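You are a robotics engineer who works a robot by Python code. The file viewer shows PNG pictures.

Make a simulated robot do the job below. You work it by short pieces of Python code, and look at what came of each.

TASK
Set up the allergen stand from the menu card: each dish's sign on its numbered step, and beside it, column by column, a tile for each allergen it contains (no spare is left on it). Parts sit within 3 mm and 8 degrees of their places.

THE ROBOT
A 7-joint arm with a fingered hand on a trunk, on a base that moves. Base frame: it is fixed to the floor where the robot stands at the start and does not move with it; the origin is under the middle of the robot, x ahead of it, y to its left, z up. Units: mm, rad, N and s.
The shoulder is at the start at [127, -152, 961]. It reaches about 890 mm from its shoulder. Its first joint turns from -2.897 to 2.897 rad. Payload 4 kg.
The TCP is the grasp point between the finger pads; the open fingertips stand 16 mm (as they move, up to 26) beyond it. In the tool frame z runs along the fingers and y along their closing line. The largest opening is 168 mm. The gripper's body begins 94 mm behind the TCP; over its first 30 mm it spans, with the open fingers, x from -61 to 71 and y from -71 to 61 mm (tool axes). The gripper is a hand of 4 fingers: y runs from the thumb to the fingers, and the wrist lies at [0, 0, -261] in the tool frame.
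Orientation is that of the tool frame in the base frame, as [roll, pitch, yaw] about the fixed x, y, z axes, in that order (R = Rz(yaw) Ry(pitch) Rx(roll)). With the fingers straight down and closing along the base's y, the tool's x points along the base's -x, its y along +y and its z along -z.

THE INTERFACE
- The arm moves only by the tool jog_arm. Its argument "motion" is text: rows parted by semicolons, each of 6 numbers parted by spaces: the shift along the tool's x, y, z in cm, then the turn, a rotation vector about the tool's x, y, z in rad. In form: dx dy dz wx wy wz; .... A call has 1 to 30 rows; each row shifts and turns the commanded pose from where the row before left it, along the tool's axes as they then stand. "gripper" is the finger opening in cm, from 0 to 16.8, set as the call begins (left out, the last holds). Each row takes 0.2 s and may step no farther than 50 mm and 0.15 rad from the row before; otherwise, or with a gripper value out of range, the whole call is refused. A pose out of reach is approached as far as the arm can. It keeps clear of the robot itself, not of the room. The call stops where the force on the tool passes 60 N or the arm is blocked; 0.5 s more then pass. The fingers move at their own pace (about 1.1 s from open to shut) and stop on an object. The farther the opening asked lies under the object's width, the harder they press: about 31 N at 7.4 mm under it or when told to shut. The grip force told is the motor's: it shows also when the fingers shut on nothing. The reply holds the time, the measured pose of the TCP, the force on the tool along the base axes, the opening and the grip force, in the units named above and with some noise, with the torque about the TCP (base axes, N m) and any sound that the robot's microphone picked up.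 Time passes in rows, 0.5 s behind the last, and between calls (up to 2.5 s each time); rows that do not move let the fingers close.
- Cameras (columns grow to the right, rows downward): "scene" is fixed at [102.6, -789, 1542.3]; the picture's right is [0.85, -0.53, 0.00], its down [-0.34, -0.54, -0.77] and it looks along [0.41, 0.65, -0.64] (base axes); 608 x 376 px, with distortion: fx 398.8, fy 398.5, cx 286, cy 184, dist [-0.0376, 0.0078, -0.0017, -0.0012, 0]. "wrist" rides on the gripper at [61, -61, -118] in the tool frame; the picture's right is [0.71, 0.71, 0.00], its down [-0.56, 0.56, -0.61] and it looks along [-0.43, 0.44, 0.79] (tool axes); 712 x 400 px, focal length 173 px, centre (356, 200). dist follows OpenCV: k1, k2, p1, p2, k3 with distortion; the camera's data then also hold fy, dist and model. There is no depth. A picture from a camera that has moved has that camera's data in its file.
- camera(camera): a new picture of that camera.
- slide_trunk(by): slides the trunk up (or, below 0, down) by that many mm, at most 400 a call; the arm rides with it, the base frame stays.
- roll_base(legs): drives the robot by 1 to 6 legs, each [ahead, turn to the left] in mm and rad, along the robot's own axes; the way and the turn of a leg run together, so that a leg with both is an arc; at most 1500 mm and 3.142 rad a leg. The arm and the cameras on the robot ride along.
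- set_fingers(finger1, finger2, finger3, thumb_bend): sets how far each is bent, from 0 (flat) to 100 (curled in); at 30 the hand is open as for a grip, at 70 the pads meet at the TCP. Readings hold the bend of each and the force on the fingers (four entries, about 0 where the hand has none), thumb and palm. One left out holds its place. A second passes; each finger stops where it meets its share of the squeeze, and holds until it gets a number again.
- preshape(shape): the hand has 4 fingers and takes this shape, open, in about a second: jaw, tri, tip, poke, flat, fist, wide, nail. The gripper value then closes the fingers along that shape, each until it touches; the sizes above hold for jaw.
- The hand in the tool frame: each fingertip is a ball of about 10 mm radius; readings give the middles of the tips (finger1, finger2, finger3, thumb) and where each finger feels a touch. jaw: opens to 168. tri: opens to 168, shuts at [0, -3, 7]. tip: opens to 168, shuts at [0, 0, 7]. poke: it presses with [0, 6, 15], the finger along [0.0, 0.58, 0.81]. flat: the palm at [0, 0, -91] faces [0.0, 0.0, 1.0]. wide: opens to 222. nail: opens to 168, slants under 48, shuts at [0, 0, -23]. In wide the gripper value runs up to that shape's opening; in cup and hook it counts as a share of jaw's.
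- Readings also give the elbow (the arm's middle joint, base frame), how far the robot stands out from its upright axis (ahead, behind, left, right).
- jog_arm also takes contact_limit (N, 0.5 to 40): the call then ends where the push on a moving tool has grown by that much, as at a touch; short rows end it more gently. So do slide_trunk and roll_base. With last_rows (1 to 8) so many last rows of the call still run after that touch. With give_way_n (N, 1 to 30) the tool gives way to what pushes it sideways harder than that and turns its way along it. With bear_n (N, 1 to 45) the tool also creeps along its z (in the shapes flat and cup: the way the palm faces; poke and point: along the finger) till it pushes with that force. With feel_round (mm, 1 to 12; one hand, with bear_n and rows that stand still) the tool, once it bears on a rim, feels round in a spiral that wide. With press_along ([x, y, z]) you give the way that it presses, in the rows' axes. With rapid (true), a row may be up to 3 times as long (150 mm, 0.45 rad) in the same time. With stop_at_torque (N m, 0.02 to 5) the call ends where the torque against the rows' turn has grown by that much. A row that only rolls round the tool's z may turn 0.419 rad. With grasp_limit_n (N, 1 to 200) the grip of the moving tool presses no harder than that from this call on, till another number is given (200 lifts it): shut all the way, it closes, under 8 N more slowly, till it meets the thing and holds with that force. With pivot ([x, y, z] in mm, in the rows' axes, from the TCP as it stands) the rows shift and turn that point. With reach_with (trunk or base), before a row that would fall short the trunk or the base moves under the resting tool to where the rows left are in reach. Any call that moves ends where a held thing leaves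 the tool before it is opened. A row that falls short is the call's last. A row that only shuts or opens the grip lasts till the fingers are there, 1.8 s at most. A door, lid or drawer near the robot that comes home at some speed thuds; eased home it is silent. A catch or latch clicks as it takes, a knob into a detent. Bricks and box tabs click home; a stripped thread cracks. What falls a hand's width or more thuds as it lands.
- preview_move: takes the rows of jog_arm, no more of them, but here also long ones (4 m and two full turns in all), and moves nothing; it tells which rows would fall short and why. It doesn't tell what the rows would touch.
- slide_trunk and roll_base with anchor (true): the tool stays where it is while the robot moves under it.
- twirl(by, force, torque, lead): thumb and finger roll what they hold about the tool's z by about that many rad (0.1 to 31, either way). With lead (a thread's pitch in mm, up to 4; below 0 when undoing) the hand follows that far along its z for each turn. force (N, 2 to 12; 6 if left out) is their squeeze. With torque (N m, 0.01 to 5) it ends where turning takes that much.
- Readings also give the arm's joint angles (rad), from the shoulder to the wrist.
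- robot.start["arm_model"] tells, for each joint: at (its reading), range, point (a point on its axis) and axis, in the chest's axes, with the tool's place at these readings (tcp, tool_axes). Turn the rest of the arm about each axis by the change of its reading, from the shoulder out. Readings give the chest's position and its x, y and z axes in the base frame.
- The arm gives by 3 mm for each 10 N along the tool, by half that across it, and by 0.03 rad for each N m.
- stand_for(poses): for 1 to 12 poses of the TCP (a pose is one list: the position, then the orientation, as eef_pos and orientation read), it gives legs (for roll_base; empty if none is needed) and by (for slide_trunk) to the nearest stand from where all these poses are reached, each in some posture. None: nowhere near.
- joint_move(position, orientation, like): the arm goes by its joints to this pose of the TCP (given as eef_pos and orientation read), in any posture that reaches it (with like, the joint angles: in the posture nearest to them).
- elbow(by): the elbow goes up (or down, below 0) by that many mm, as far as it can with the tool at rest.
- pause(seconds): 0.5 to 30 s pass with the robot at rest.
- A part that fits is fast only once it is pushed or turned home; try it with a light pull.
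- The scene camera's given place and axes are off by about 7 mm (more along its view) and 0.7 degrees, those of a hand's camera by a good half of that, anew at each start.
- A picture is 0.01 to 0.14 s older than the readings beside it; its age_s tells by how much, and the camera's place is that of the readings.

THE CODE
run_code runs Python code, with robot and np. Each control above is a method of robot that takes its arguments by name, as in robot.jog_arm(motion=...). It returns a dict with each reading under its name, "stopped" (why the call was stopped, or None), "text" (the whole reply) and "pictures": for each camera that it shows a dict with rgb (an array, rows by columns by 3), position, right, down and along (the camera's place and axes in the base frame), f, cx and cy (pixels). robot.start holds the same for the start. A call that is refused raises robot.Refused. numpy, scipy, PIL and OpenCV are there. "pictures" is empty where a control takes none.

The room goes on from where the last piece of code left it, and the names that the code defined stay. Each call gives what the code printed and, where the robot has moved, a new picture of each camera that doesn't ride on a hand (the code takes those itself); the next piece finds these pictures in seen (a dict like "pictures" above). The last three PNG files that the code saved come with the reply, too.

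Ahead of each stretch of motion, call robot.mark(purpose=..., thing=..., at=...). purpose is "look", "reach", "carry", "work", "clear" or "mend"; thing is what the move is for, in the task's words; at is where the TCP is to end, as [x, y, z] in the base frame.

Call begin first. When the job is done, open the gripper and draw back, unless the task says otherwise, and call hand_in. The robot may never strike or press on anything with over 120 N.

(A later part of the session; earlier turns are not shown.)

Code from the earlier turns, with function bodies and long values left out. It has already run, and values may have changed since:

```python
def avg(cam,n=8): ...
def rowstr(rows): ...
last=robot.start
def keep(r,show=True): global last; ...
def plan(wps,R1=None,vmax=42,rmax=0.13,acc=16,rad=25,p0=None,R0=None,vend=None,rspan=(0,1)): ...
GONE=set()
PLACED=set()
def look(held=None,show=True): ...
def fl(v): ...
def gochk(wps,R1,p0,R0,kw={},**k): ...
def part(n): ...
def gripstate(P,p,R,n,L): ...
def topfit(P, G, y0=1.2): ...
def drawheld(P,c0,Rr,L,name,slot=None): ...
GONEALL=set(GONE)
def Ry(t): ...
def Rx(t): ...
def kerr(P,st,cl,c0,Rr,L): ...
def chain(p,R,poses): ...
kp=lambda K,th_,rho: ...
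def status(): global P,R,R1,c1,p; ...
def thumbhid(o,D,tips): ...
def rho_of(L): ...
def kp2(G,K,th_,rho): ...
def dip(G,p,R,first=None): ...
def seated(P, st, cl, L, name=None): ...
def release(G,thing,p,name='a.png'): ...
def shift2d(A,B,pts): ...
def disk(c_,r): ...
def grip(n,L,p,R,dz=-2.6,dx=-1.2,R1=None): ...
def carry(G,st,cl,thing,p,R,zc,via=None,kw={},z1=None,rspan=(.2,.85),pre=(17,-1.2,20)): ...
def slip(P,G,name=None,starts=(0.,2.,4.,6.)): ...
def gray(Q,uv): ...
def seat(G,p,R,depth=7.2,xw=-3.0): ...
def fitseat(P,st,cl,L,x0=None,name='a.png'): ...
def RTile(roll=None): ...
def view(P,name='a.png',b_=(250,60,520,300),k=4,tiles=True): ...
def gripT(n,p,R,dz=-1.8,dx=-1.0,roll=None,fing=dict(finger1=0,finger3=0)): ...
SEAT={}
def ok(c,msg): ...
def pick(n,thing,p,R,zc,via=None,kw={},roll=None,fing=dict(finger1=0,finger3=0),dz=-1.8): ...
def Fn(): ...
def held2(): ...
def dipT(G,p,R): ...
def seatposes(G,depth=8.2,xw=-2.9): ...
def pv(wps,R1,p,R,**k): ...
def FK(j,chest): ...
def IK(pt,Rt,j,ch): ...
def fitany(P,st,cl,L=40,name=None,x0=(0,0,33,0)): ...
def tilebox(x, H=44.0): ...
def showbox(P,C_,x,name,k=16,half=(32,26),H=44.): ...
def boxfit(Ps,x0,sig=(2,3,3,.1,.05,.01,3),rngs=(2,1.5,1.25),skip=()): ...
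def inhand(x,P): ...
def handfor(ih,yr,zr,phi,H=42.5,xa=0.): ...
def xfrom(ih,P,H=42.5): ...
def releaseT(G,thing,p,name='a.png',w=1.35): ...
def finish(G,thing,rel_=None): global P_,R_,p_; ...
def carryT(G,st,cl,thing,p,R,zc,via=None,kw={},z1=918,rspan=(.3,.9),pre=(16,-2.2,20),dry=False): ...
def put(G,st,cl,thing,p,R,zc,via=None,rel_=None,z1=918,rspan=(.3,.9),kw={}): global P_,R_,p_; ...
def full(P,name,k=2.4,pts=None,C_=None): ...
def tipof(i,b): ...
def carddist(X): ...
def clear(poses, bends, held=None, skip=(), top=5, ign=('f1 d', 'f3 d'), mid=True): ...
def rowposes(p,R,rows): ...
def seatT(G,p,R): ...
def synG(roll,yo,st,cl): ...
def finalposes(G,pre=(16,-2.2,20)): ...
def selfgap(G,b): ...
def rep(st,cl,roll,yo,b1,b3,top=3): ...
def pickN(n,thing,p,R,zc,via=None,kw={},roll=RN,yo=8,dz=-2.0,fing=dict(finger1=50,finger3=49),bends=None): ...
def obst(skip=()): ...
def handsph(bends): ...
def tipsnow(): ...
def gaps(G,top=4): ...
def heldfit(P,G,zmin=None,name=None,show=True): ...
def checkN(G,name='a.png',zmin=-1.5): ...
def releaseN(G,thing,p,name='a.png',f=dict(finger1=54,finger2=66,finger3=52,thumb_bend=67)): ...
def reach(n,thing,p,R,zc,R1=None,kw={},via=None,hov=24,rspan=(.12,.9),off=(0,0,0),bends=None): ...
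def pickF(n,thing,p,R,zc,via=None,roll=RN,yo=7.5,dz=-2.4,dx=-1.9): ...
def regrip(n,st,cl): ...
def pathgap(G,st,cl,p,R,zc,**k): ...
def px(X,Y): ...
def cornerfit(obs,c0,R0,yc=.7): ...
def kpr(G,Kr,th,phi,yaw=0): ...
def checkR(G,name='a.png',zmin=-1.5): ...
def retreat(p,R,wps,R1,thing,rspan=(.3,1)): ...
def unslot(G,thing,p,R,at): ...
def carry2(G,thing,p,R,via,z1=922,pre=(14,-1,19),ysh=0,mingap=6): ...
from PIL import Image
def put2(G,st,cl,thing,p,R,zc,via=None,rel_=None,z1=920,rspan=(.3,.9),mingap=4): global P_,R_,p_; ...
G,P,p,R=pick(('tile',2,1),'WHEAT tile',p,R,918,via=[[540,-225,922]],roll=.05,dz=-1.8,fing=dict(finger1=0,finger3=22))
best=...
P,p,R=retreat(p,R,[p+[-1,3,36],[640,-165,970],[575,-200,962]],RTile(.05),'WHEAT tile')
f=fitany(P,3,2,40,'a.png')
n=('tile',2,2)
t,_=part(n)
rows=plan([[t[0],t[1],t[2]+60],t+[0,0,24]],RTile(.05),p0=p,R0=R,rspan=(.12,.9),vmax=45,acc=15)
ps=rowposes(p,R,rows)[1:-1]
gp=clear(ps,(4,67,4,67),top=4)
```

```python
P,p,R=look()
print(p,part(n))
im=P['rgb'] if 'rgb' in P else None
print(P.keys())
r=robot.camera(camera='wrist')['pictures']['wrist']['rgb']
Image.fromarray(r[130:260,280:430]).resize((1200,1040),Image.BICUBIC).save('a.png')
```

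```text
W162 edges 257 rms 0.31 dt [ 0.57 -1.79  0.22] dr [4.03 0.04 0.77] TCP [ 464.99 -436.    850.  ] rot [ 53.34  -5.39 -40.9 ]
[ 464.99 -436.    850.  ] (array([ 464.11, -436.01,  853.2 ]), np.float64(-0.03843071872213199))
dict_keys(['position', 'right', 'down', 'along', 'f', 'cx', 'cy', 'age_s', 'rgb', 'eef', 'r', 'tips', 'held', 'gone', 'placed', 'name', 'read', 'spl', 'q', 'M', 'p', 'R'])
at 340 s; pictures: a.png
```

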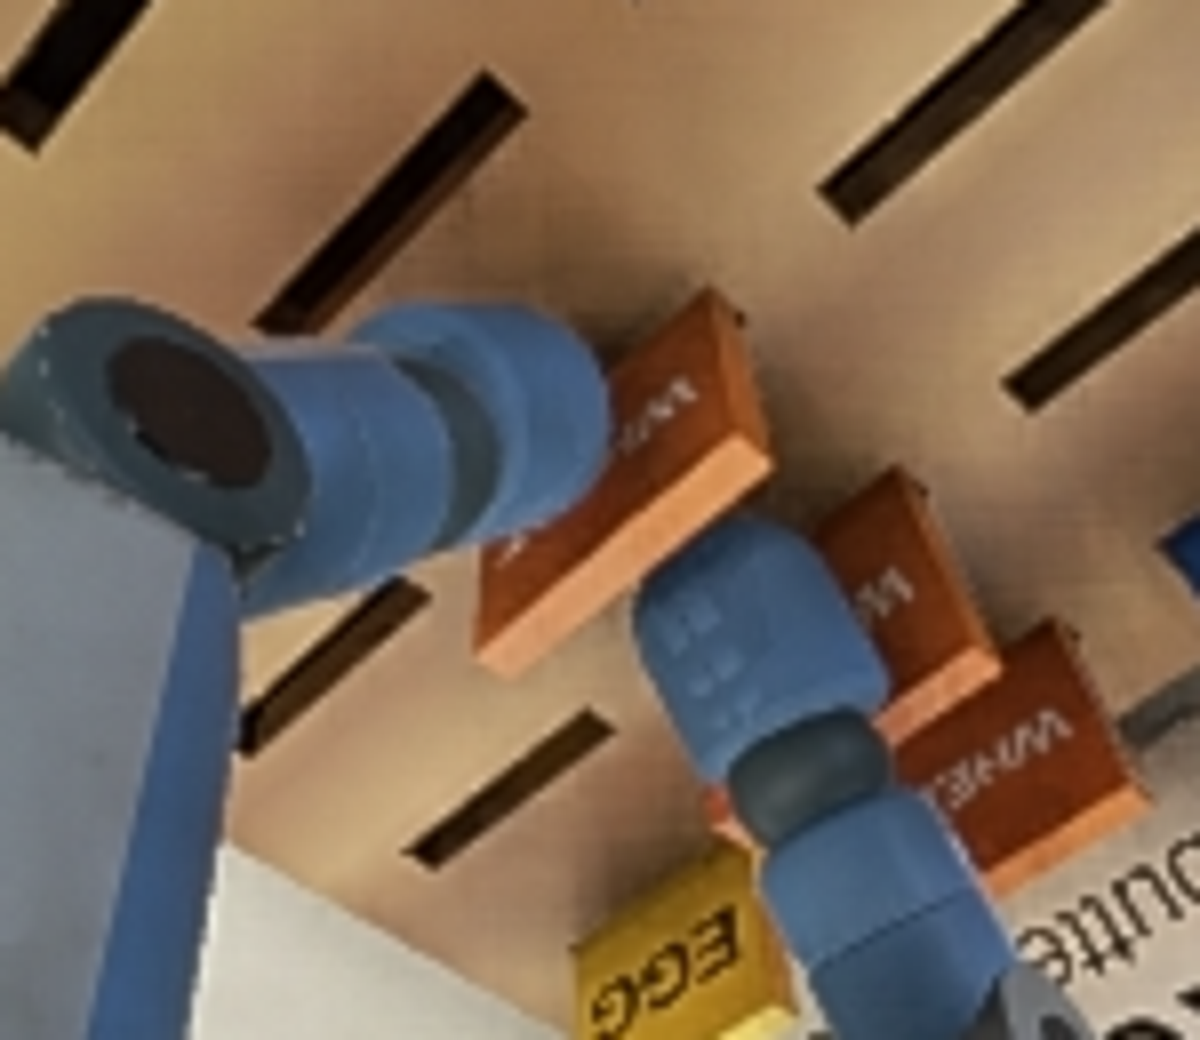

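```python
robot.mark(purpose='reach',thing='WHEAT tile',at=fl(p))
keep(robot.jog_arm(motion='0 0 0 0 0 0',gripper=0,grasp_limit_n=14)); print(last['bend'],last.get('touch'))
keep(robot.set_fingers(finger1=0,finger3=22)); print(last['bend'],last['fingertips'],last.get('touch'))
GONE.add(n); GONEALL.add(n)
P,p,R=look(held=40); G=gripstate(P,p,R,n,40); topfit(P,G,y0=1.2); drawheld(P,G['c'],G['Rr'],40,'b.png')
G['st'],G['cl']=1,2; gaps(G,6)
print([np.round(x[0],1) for x in finalposes(G)])
for via in ([[620,-160,1000],[740,-150,1030]],[[600,-160,1000],[720,-160,1030]],[[640,-165,1015]],[[680,-155,1027]]):
    print(via,pathgap(G,1,2,p,R,1027,via=via,z1=920))
    rows=carryT(G,1,2,'',p,R,1027,via=via,z1=920,dry=True); print(robot.preview_move(motion=rowstr(rows))['text'][:200])
```

```text
t 340.9 p [466.0, -435.8, 849.9] o [3.14, -0.056, 1.532] F [0.3, 0.2, -0.6] w 2.5 gf 14.6 ff [0.1, 13.1, 0.0, 0.0, 13.3, 0.0]   
[14.0, 70.0, 14.0, 71.0] [None, [0.5, 4.8, 6.6], None, [0.7, -2.4, 6.9]]
t 341.8 p [465.9, -435.9, 849.9] o [-3.141, -0.056, 1.532] F [-1.1, 1.1, -0.3] w 104.3 gf 13.4 ff [0.0, 13.1, 0.1, 0.0, 14.0, 0.1]   
[10.0, 70.0, 22.0, 70.0] [[117.5, -0.2, -7.2], [0.3, 9.9, 6.4], [-104.4, -0.2, 1.5], [-0.3, -9.4, 6.0]] [None, [0.3, 4.4, 5.8], None, [0.0, -1.5, 7.3]]
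W163 edges 239 rms 0.31 dt [ 0.64 -1.74  0.21] dr [ 3.49 -0.12  0.55] TCP [ 465.3  -435.35  849.88] rot [ 54.09  -3.64 -40.31]
in slot: along -0.61 lean 4.10 mm yaw -0.000 top [-1.14  2.94 -3.16] foot [-3.52 -1.91 40.51] {'tn': 11, 'tf': 14, 'tl': 3, 'tr': 3, 'vr': 2}
[10.0, 70.0, 22.0, 70.0] [[117.5, -0.2, -7.2], [0.3, 9.9, 6.4], [-104.4, -0.2, 1.5], [-0.3, -9.4, 6.0]] tile gap [74.3, 62.6] [(('placed1,0', 'f0 d'), 0.5, 5), (('step1', 'f2 d'), 17.0, 8)]
[array([ 790.9, -176.6, 1015.9]), array([ 779.4, -176.3, 1003.4]), array([ 771.7, -175.2,  994. ]), array([ 774.4, -174.3,  994.3]), array([ 777.6, -173.8,  994.2]), array([ 780.4, -174.1,  993.5]), array([ 781.9, -175.6,  991.6]), array([ 783.3, -177. ,  989.6]), array([ 784.5, -177.8,  988.1]), array([ 784.5, -177.8, 1000.1]), array([ 784.5, -177.8, 1012.1])]
[[620, -160, 1000], [740, -150, 1030]] (21, [(('placed1,1', 'tile'), 8.8, 13), (('step1', 'tile'), 10.4, 15), (('placed1,0', 'f0 d'), 10.7, 15)])
every row is in reach
fingertips at the last pose, as now bent (base frame): [[778.0, -60.0, 1006.0], [792.0, -178.0, 1002.0], [780.0, -282.0, 1007.0], [774.0, -178.0, 995.0]]
[[600, -160, 1000], [720, -160, 1030]] (21, [(('step1', 'tile'), 10.5, 15), (('placed1,0', 'f0 d'), 10.7, 15), (('placed1,1', 'tile'), 15.0, 13), (('card', 'f2 d'), 23.3, 12)])
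every row is in reach
fingertips at the last pose, as now bent (base frame): [[778.0, -60.0, 1006.0], [792.0, -178.0, 1003.0], [780.0, -282.0, 1007.0], [774.0, -178.0, 995.0]]
[[640, -165, 1015]] (21, [(('step1', 'tile'), 10.3, 15), (('placed1,0', 'f0 d'), 10.6, 15), (('card', 'f2 d'), 16.1, 12), (('placed1,1', 'tile'), 18.0, 15)])
every row is in reach
fingertips at the last pose, as now bent (base frame): [[778.0, -60.0, 1006.0], [792.0, -178.0, 1003.0], [780.0, -282.0, 1007.0], [774.0, -178.0, 995.0]]
[[680, -155, 1027]] (21, [(('step1', 'tile'), 10.3, 15), (('placed1,0', 'f0 d'), 10.6, 15), (('placed1,1', 'tile'), 15.8, 13), (('card', 'f2 d'), 22.1, 12)])
every row is in reach
fingertips at the last pose, as now bent (base frame): [[778.0, -60.0, 1006.0], [792.0, -178.0, 1003.0], [780.0, -282.0, 1007.0], [774.0, -178.0, 995.0]]
at 342 s; pictures: scene, b.png
```

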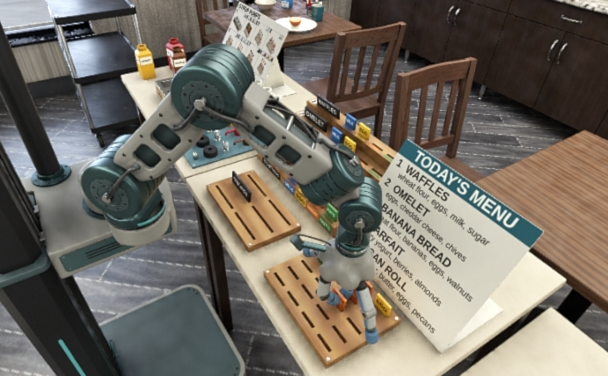

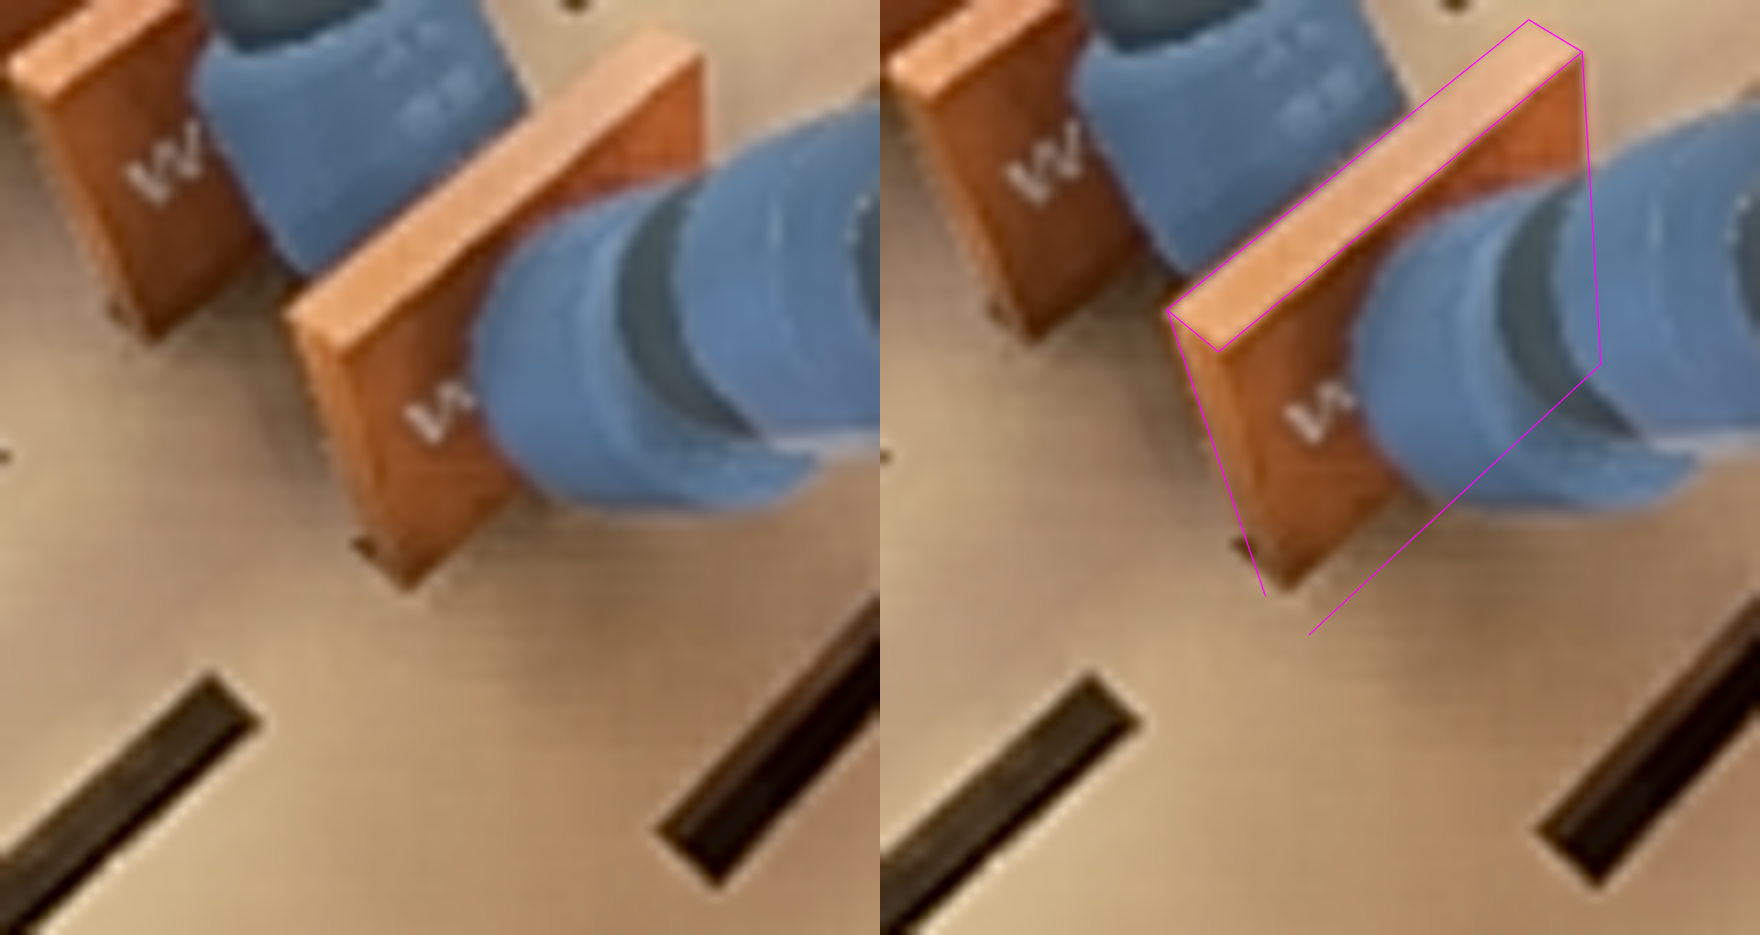

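```python
keep(robot.set_fingers(finger1=0)); print(last['bend'],last['fingertips'],last.get('touch'))
P,p,R=look(held=40); G=gripstate(P,p,R,n,40); topfit(P,G,y0=1.2); drawheld(P,G['c'],G['Rr'],40,'b.png')
G['st'],G['cl']=1,2; gaps(G,6)
via=[[680,-158,1027]]
print(via,pathgap(G,1,2,p,R,1027,via=via,z1=920))
rows=carryT(G,1,2,'',p,R,1027,via=via,z1=920,dry=True); print(robot.preview_move(motion=rowstr(rows))['text'][:200])
ps=finalposes(G); pe,Re=rowposes(p,R,rows)[-1]
print(robot.preview_move(motion=rowstr(rows+chain(pe,Re,ps[2:-2])))['text'][:300])
```

```text
t 342.7 p [465.9, -435.9, 849.9] o [-3.141, -0.056, 1.532] F [-1.1, 0.4, 0.0] w 110.2 gf 13.6 ff [0.0, 13.0, 0.0, 0.0, 14.2, 0.0]   
[5.0, 70.0, 22.0, 70.0] [[122.6, 0.1, -11.4], [0.3, 9.9, 6.4], [-104.4, -0.2, 1.5], [-0.3, -9.4, 6.0]] [None, [0.3, 3.5, 6.2], None, [0.4, -1.7, 6.7]]
W164 edges 241 rms 0.31 dt [ 0.69 -1.77  0.2 ] dr [ 3.66 -0.04  0.47] TCP [ 465.32 -435.3   849.89] rot [ 53.96  -3.69 -40.34]
in slot: along -0.56 lean 4.11 mm yaw 0.001 top [-1.15  2.93 -3.15] foot [-3.52 -1.93 40.51] {'tn': 11, 'tf': 14, 'tl': 3, 'tr': 3, 'vr': 2}
[5.0, 70.0, 22.0, 70.0] [[122.6, 0.1, -11.4], [0.3, 9.9, 6.4], [-104.4, -0.2, 1.5], [-0.3, -9.4, 6.0]] tile gap [78.1, 62.6] [(('placed1,0', 'f0 d'), 4.4, 5), (('step1', 'f2 d'), 17.1, 8)]
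[[680, -158, 1027]] (21, [(('step1', 'tile'), 10.3, 15), (('placed1,0', 'f0 d'), 14.6, 15), (('placed1,1', 'tile'), 16.4, 13), (('card', 'f2 d'), 20.7, 12)])
every row is in reach
fingertips at the last pose, as now bent (base frame): [[776.0, -55.0, 1011.0], [792.0, -178.0, 1003.0], [780.0, -282.0, 1007.0], [774.0, -178.0, 995.0]]
every row is in reach
fingertips at the last pose, as now bent (base frame): [[786.0, -57.0, 1008.0], [796.0, -179.0, 984.0], [783.0, -283.0, 982.0], [777.0, -179.0, 982.0]]
at 343 s; pictures: scene, b.png
```

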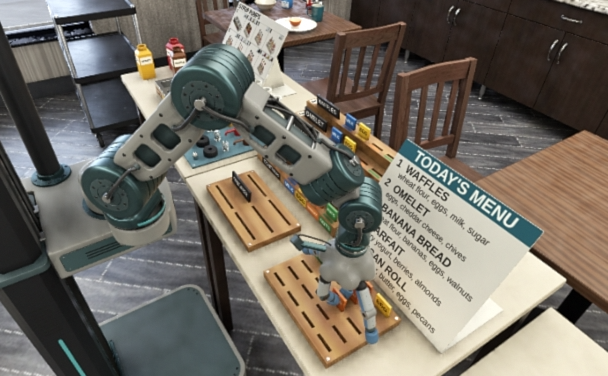

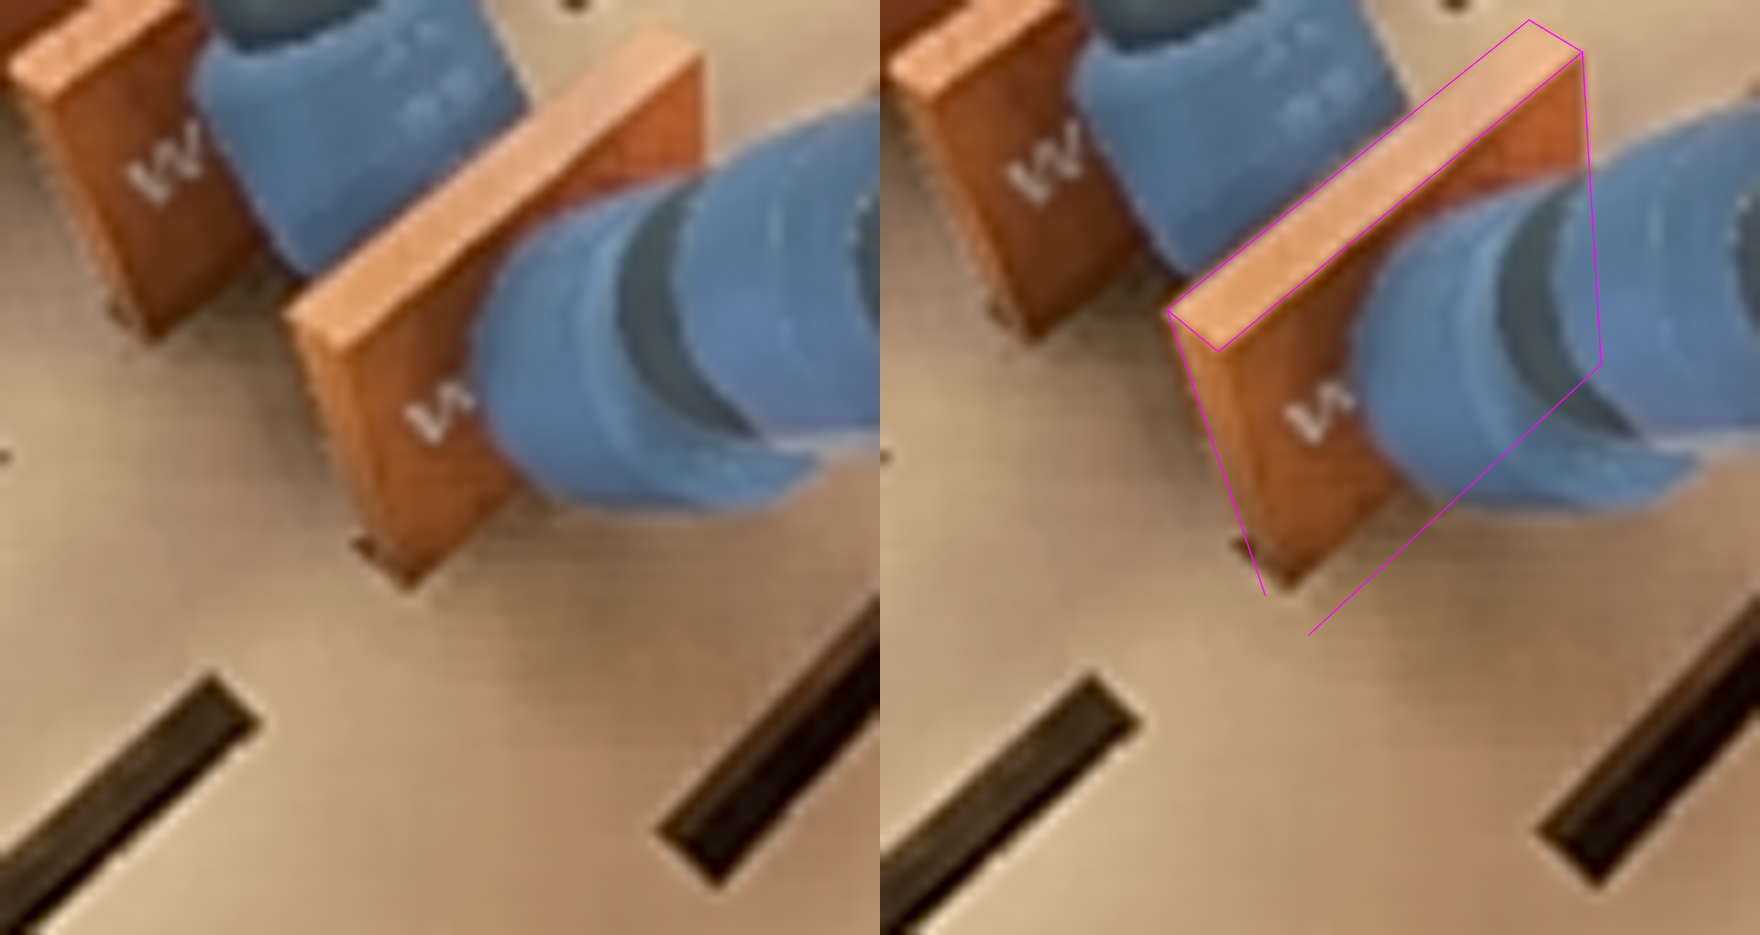

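```python
P,p,R=put2(G,1,2,'WHEAT tile',p,R,1027,via=via,mingap=3,rel_=lambda G,th,p,nm: releaseN(G,th,p,nm,f=dict(finger2=66,thumb_bend=67)))
```

```text
t 347.2 p [781.1, -179.0, 1004.6] o [2.73, 0.038, 1.569] F [0.5, -0.2, 0.3] w 110.6 gf 13.0 ff [0.1, 13.0, 0.1, 0.0, 13.0, 0.0]   
[5.0, 70.0, 22.0, 70.0] [None, [-0.2, 3.5, 5.5], None, [-0.5, -1.9, 6.2]]
W165 edges 224 rms 0.29 dt [ 0.32 -0.51  1.52] dr [ 2.86 -1.5  -0.47] TCP [ 779.63 -178.79 1003.46] rot [ -38.21 -411.75    5.56]
slip [-0.11 -0.02  0.06] [-34.75   1.35  -0.07] ncc 0.93 top [-1.27  2.59 -3.15] foot [-3.58 -0.75 40.66]
corner [ 6.04 15.4   7.84] pitch,roll,yaw [-337.18  -86.33    0.83]
[5.0, 70.0, 22.0, 70.0] [[124.3, 0.1, -11.6], [0.3, 9.9, 6.4], [-104.4, -0.2, 1.5], [-0.3, -9.4, 6.0]] tile gap [73.6, 62.6] [(('placed1,0', 'f0 d'), 4.4, 5), (('step1', 'f2 d'), 17.3, 8)]
t 348.6 p [773.7, -173.8, 995.3] o [2.767, 0.039, 1.562] F [0.1, -0.3, -0.4] w 110.6 gf 12.8 ff [0.1, 13.0, 0.0, 0.0, 13.0, 0.0]   
[None, [0.2, 4.0, 5.5], None, [-0.2, -2.1, 7.0]]
W166 edges 282 rms 0.29 dt [-0.07  0.3   0.41] dr [ 2.65 -0.85 -0.34] TCP [ 772.17 -174.2   994.62] rot [ -42.44 -374.54   -1.68]
slip [ 0.   -0.01  0.01] [-1.34 -1.35  0.65] ncc 0.98 top [-1.25  2.56 -3.14] foot [-3.62 -0.72 40.67]
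corner [-2.85 19.52 -1.52] pitch,roll,yaw [-301.49  -90.95   -5.69]
t 350.2 p [784.2, -176.9, 989.1] o [3.063, -0.054, 1.554] F [-0.3, 0.4, -1.4] w 110.6 gf 13.0 ff [0.1, 12.8, 0.0, 0.0, 13.4, 0.0]   
[None, [-0.1, 3.9, 6.2], None, [0.6, -2.2, 6.9]]
W167 edges 367 rms 0.30 dt [ 0.02 -1.51  0.04] dr [ 2.07 -1.03 -1.01] TCP [ 783.81 -177.68  988.66] rot [ 56.03 -79.76 -19.18]
slip [-0.03 -0.    0.13] [-9.86  1.2   1.72] ncc 0.97 top [-1.31  2.5  -3.03] foot [-3.56 -0.41 40.81]
corner [-2.86 20.21 -7.62] pitch,roll,yaw [-12.89   5.61   1.06]
t 351.2 p [784.4, -176.6, 989.3] o [3.061, -0.056, 1.554] F [0.0, -0.7, -0.1] w 117.5 gf 0.0 ff [0.0, 0.0, 0.0, 0.1, 0.1, 0.0]   
[0.0, 67.0, 22.0, 67.0] [[129.3, 0.2, -18.2], [0.5, 16.9, 6.1], [-104.4, -0.2, 1.5], [-0.3, -16.6, 7.2]] None
top: across 1.1 along -0.6 height 32.3 roll 0.001 n 58 rms 0.36
at 351 s; pictures: scene, a.png, c.png, d.png
```

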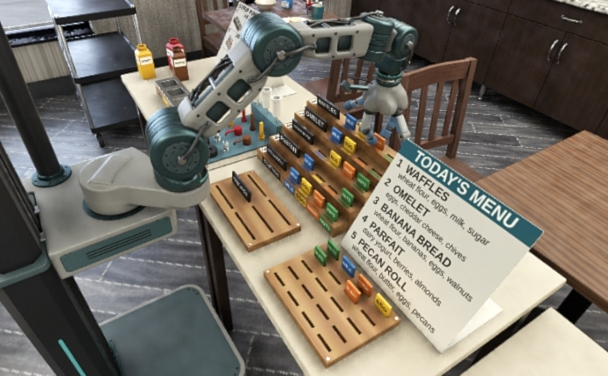

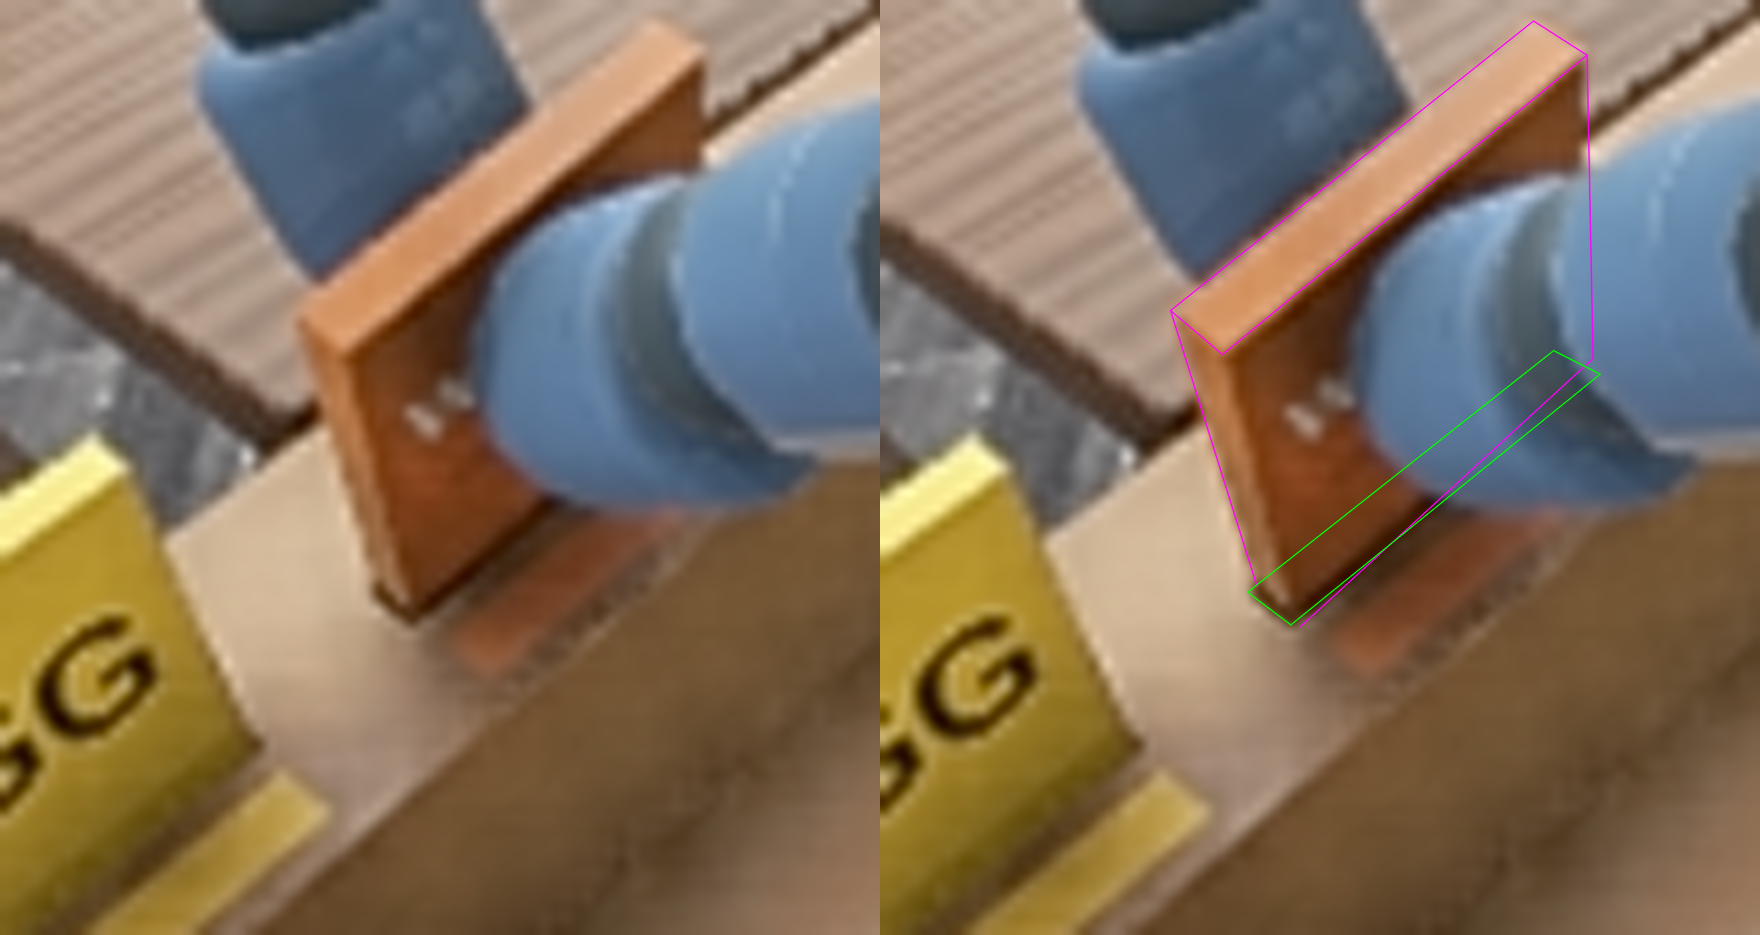

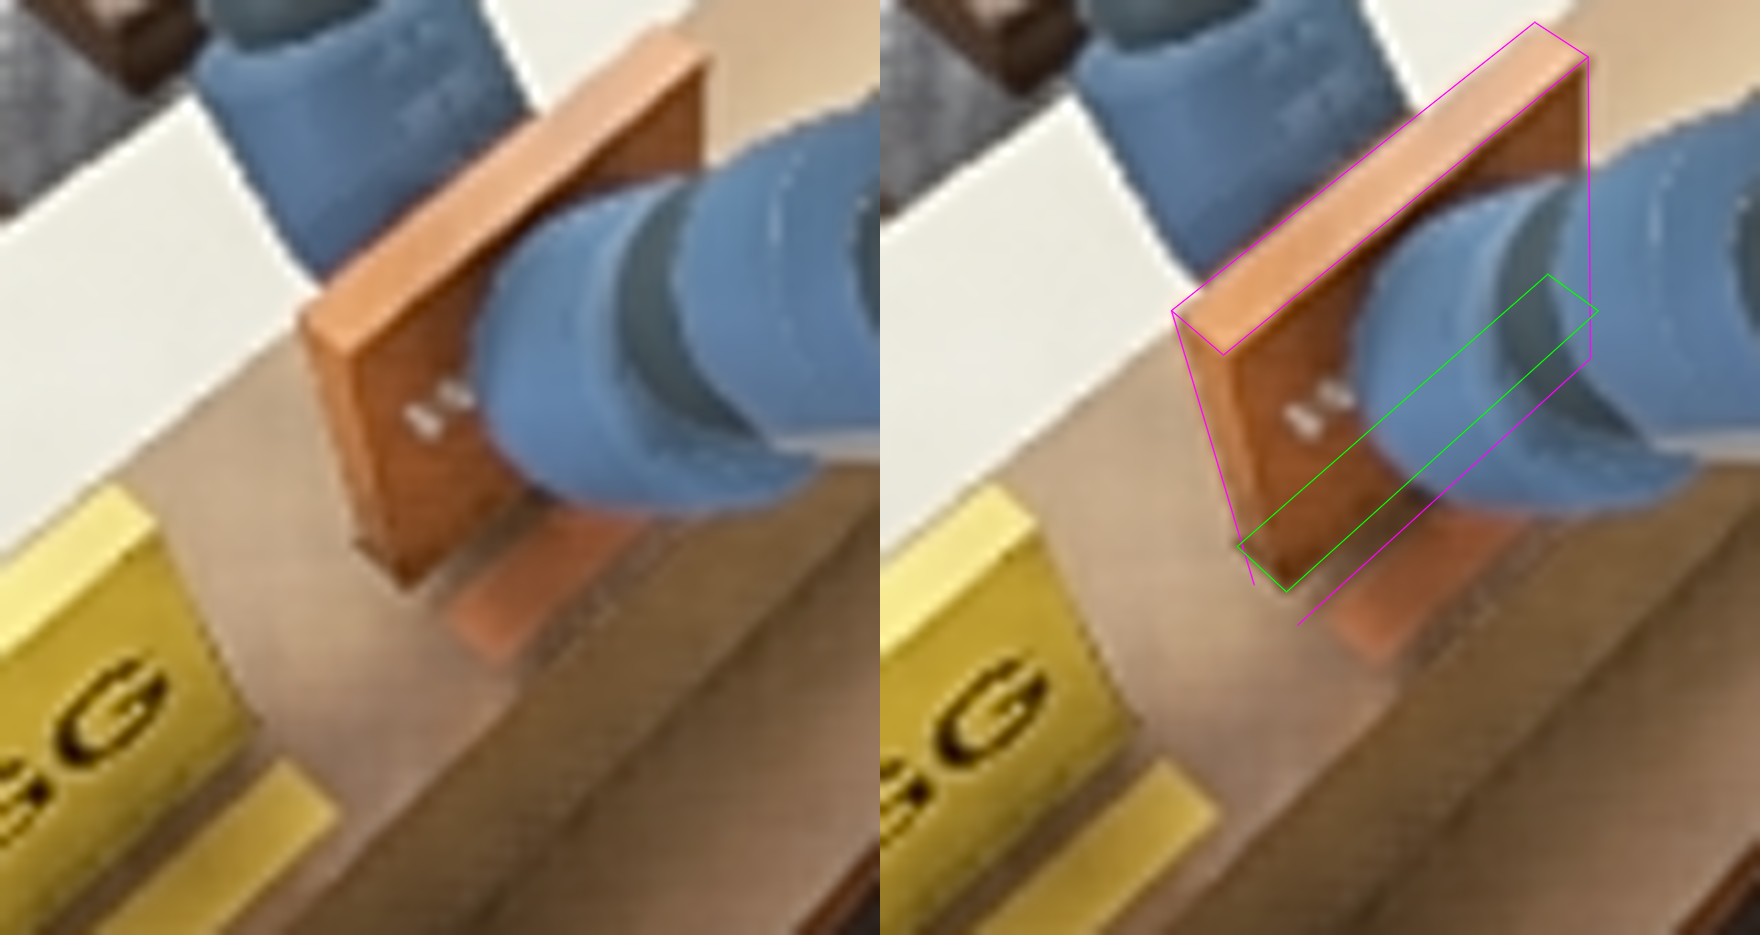

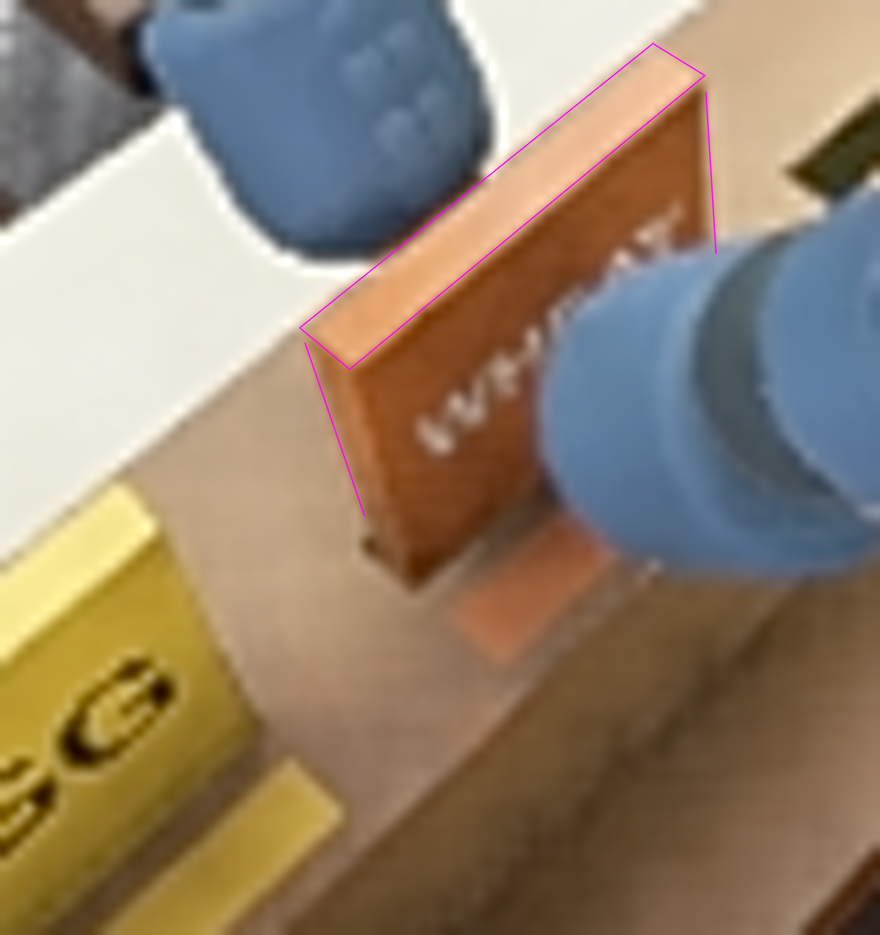

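```python
A1=avg('scene',12); A1=A1['rgb'] if isinstance(A1,dict) else A1
Image.fromarray(np.clip(A1,0,255).astype('uint8')[85:255,245:425]).resize((1260,1190),Image.LANCZOS).save('s.png')
wps=[p+[0,0,38],[770,-135,1038],[660,-135,1040],[540,-215,1030]]; k=dict(rspan=(.3,1),vmax=40,acc=13)
rows=plan(wps,RTile(0),p0=p,R0=R,**k); ps=rowposes(p,R,rows)[1:]
g=[clear(ps,b,top=3) for b in ((0,67,22,67),(0,60,0,60),(0,50,0,50))]; print(*g,sep='\n')
ok(all(x[0][1]>8 for x in g if x) and all(y[1]>14 for x in g for y in x if y[0][0]=='card'),'gap')
robot.mark(purpose='clear',thing='allergen stand',at=fl(wps[-1]))
gochk(wps,RTile(0),p,R,kw=dict(gripper=8),**k); print(last['bend'],last.get('touch'),last['stopped'])
P,p,R=look()
W=avg('wrist',8); W=W['rgb'] if isinstance(W,dict) else W
Image.fromarray(np.clip(W,0,255).astype('uint8')).rotate(180).resize((1780,1000),Image.LANCZOS).save('w.png')
```

```text
[(('placed1,2', 'f1 d'), 15.3, 0), (('placed1,2', 'f3 d'), 15.4, 0)]
[(('card', 'f2 d'), 22.0, 2), (('placed1,2', 'f1 d'), 24.4, 0)]
[(('card', 'f2 d'), 22.0, 2)]
t 354.1 p [540.6, -215.0, 1030.1] o [3.14, 0.004, 1.533] F [0.2, 0.7, -0.2] w 79.7 gf 0.1 ff [0.0, 0.0, 0.0, 0.1, 0.1, 0.0]   
[4.0, 51.0, 4.0, 51.0] None None
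W169 edges 209 rms 0.37 dt [0.1  0.19 1.03] dr [-1.62 -0.18 -1.7 ] TCP [ 539.69 -215.19 1029.62] rot [ -0.98   0.64 -36.13]
at 354 s; pictures: scene, s.png, w.png
```

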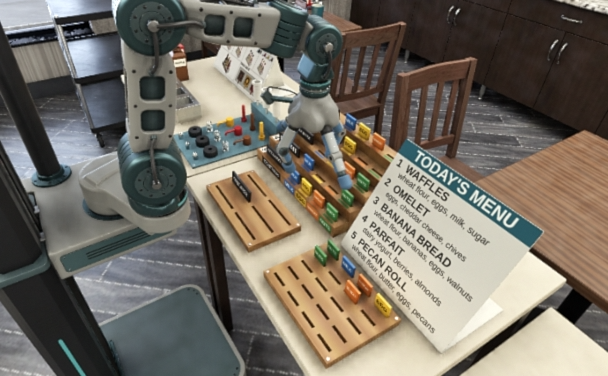

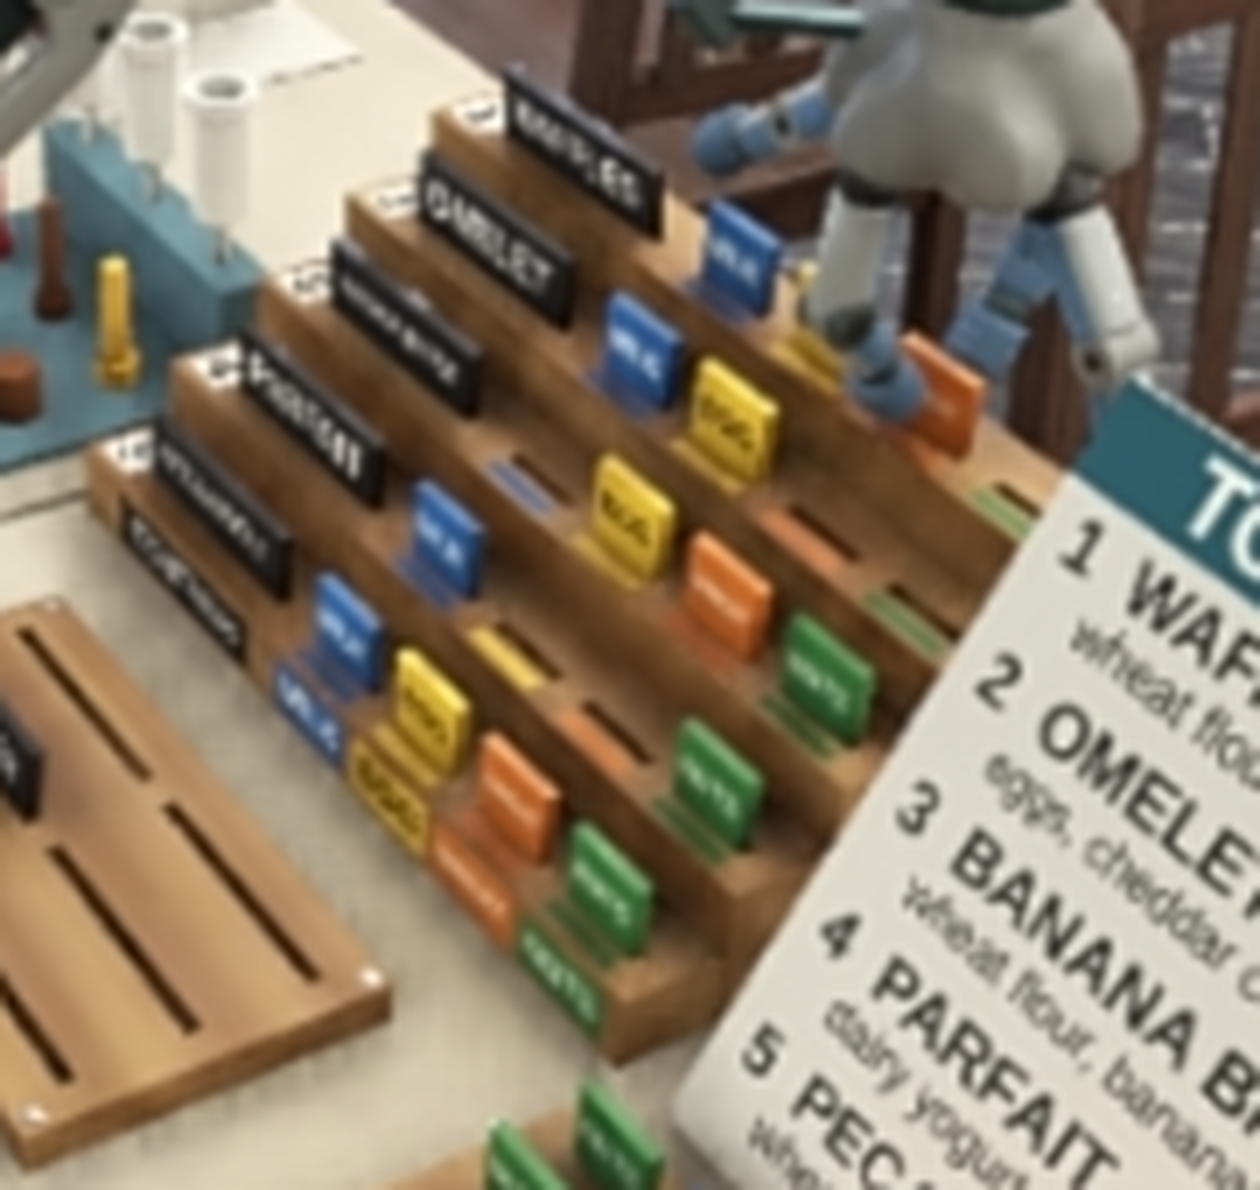

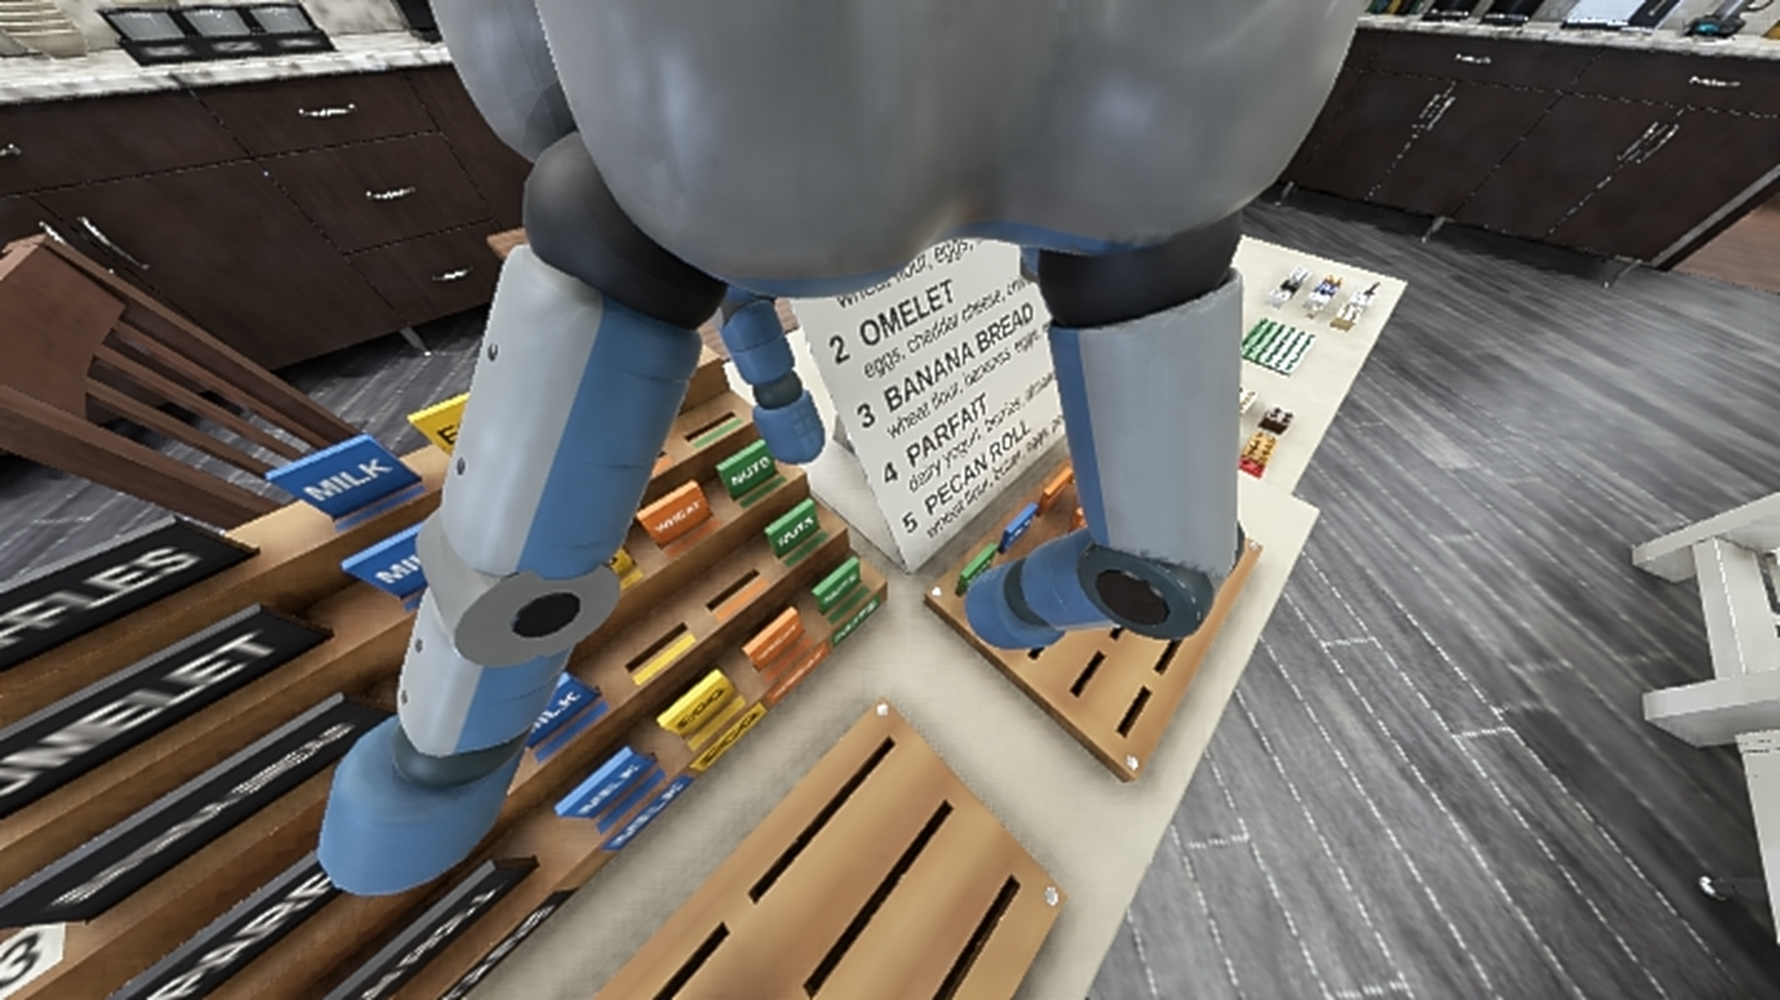

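```python
A2=avg('scene',12); A2=A2['rgb'] if isinstance(A2,dict) else A2
c=lambda A: Image.fromarray(np.clip(A,0,255).astype('uint8')[100:170,335:405]).resize((770,770),Image.LANCZOS)
im=Image.new('RGB',(1540,770)); im.paste(c(A1),(0,0)); im.paste(c(A2),(770,0)); im.save('s.png')
for st,cl in sorted(PLACED):
    if cl<0: continue
    try:
        print((st,cl),end=' '); fitany(P,st,cl,40,'x.tmp.jpg')
    except Exception as e: print('not seen',type(e).__name__)
print({k:np.round(v,2) for k,v in SEAT.items()})
S0=robot.start['pictures']['scene']['rgb']
im=Image.new('RGB',(1216,1504)); im.paste(Image.fromarray(S0).resize((1216,752),Image.LANCZOS),(0,0)); im.paste(Image.fromarray(np.clip(A2,0,255).astype('uint8')).resize((1216,752),Image.LANCZOS),(0,752)); im.save('w.png')
```

```text
(1, 0) top: across 16.9 along 2.3 height 25.3 roll 0.008 n 61 rms 0.43
(1, 1) top: across 16.3 along 1.6 height 25.8 roll -0.004 n 40 rms 0.29
(1, 2) top: across 17128.1 along 0.0 height 3911.6 roll -0.000 n 3 rms 0.03
(2, 0) top: across -1.4 along -1.0 height 33.7 roll -0.022 n 46 rms 0.36
(2, 1) top: across 37.1 along -0.0 height -0.3 roll -0.016 n 4 rms 0.73
(3, 1) top: across 2.5 along 0.1 height 26.9 roll -0.083 n 17 rms 0.55
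(3, 2) top: across -1.8 along -0.4 height 34.7 roll 0.009 n 41 rms 0.07
(3, 3) top: across 24.8 along -3.7 height 11.2 roll -0.006 n 37 rms 0.66
(4, 0) top: across -2.6 along -1.3 height 37.8 roll 0.049 n 21 rms 0.67
(4, 3) top: across 1.2 along 0.2 height 30.7 roll -0.004 n 35 rms 0.22
(5, 0) top: across 0.1 along 0.5 height 32.1 roll -0.003 n 49 rms 0.23
(5, 1) top: across -1.7 along -0.6 height 38.0 roll -0.008 n 40 rms 0.21
(5, 2) top: across -0.8 along -0.2 height 35.3 roll -0.028 n 37 rms 0.17
(5, 3) top: across 0.5 along -0.4 height 31.1 roll -0.025 n 31 rms 0.32
{(5, 1): array([ 0.05,  0.65, 33.3 , -0.01]), (3, 1): array([ 0.15,  0.3 , 32.63, -0.  ]), (2, 1): array([ 0.46, -0.51, 32.66, -0.01]), (1, 1): array([ 0.89, -0.76, 32.03,  0.01]), (5, 0): array([ 0.16,  0.19, 31.99, -0.01]), (4, 0): array([ 0.44, -0.12, 31.8 ,  0.  ]), (2, 0): array([ 0.43, -0.09, 32.09, -0.  ]), (1, 0): array([ 0.77, -1.14, 31.65,  0.  ]), (5, 3): array([ 0.64, -1.  , 31.86,  0.  ]), (4, 3): array([ 0.37, -0.08, 32.07,  0.01]), (3, 3): array([ 1.29, -0.67, 31.43, -0.01]), (5, 2): array([ 0.39, -0.33, 32.86, -0.02]), (3, 2): array([ 0.2 , -0.14, 33.26,  0.01]), (1, 2): array([ 1.1 , -0.57, 32.32,  0.  ])}
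at 354 s; pictures: s.png, w.png
```

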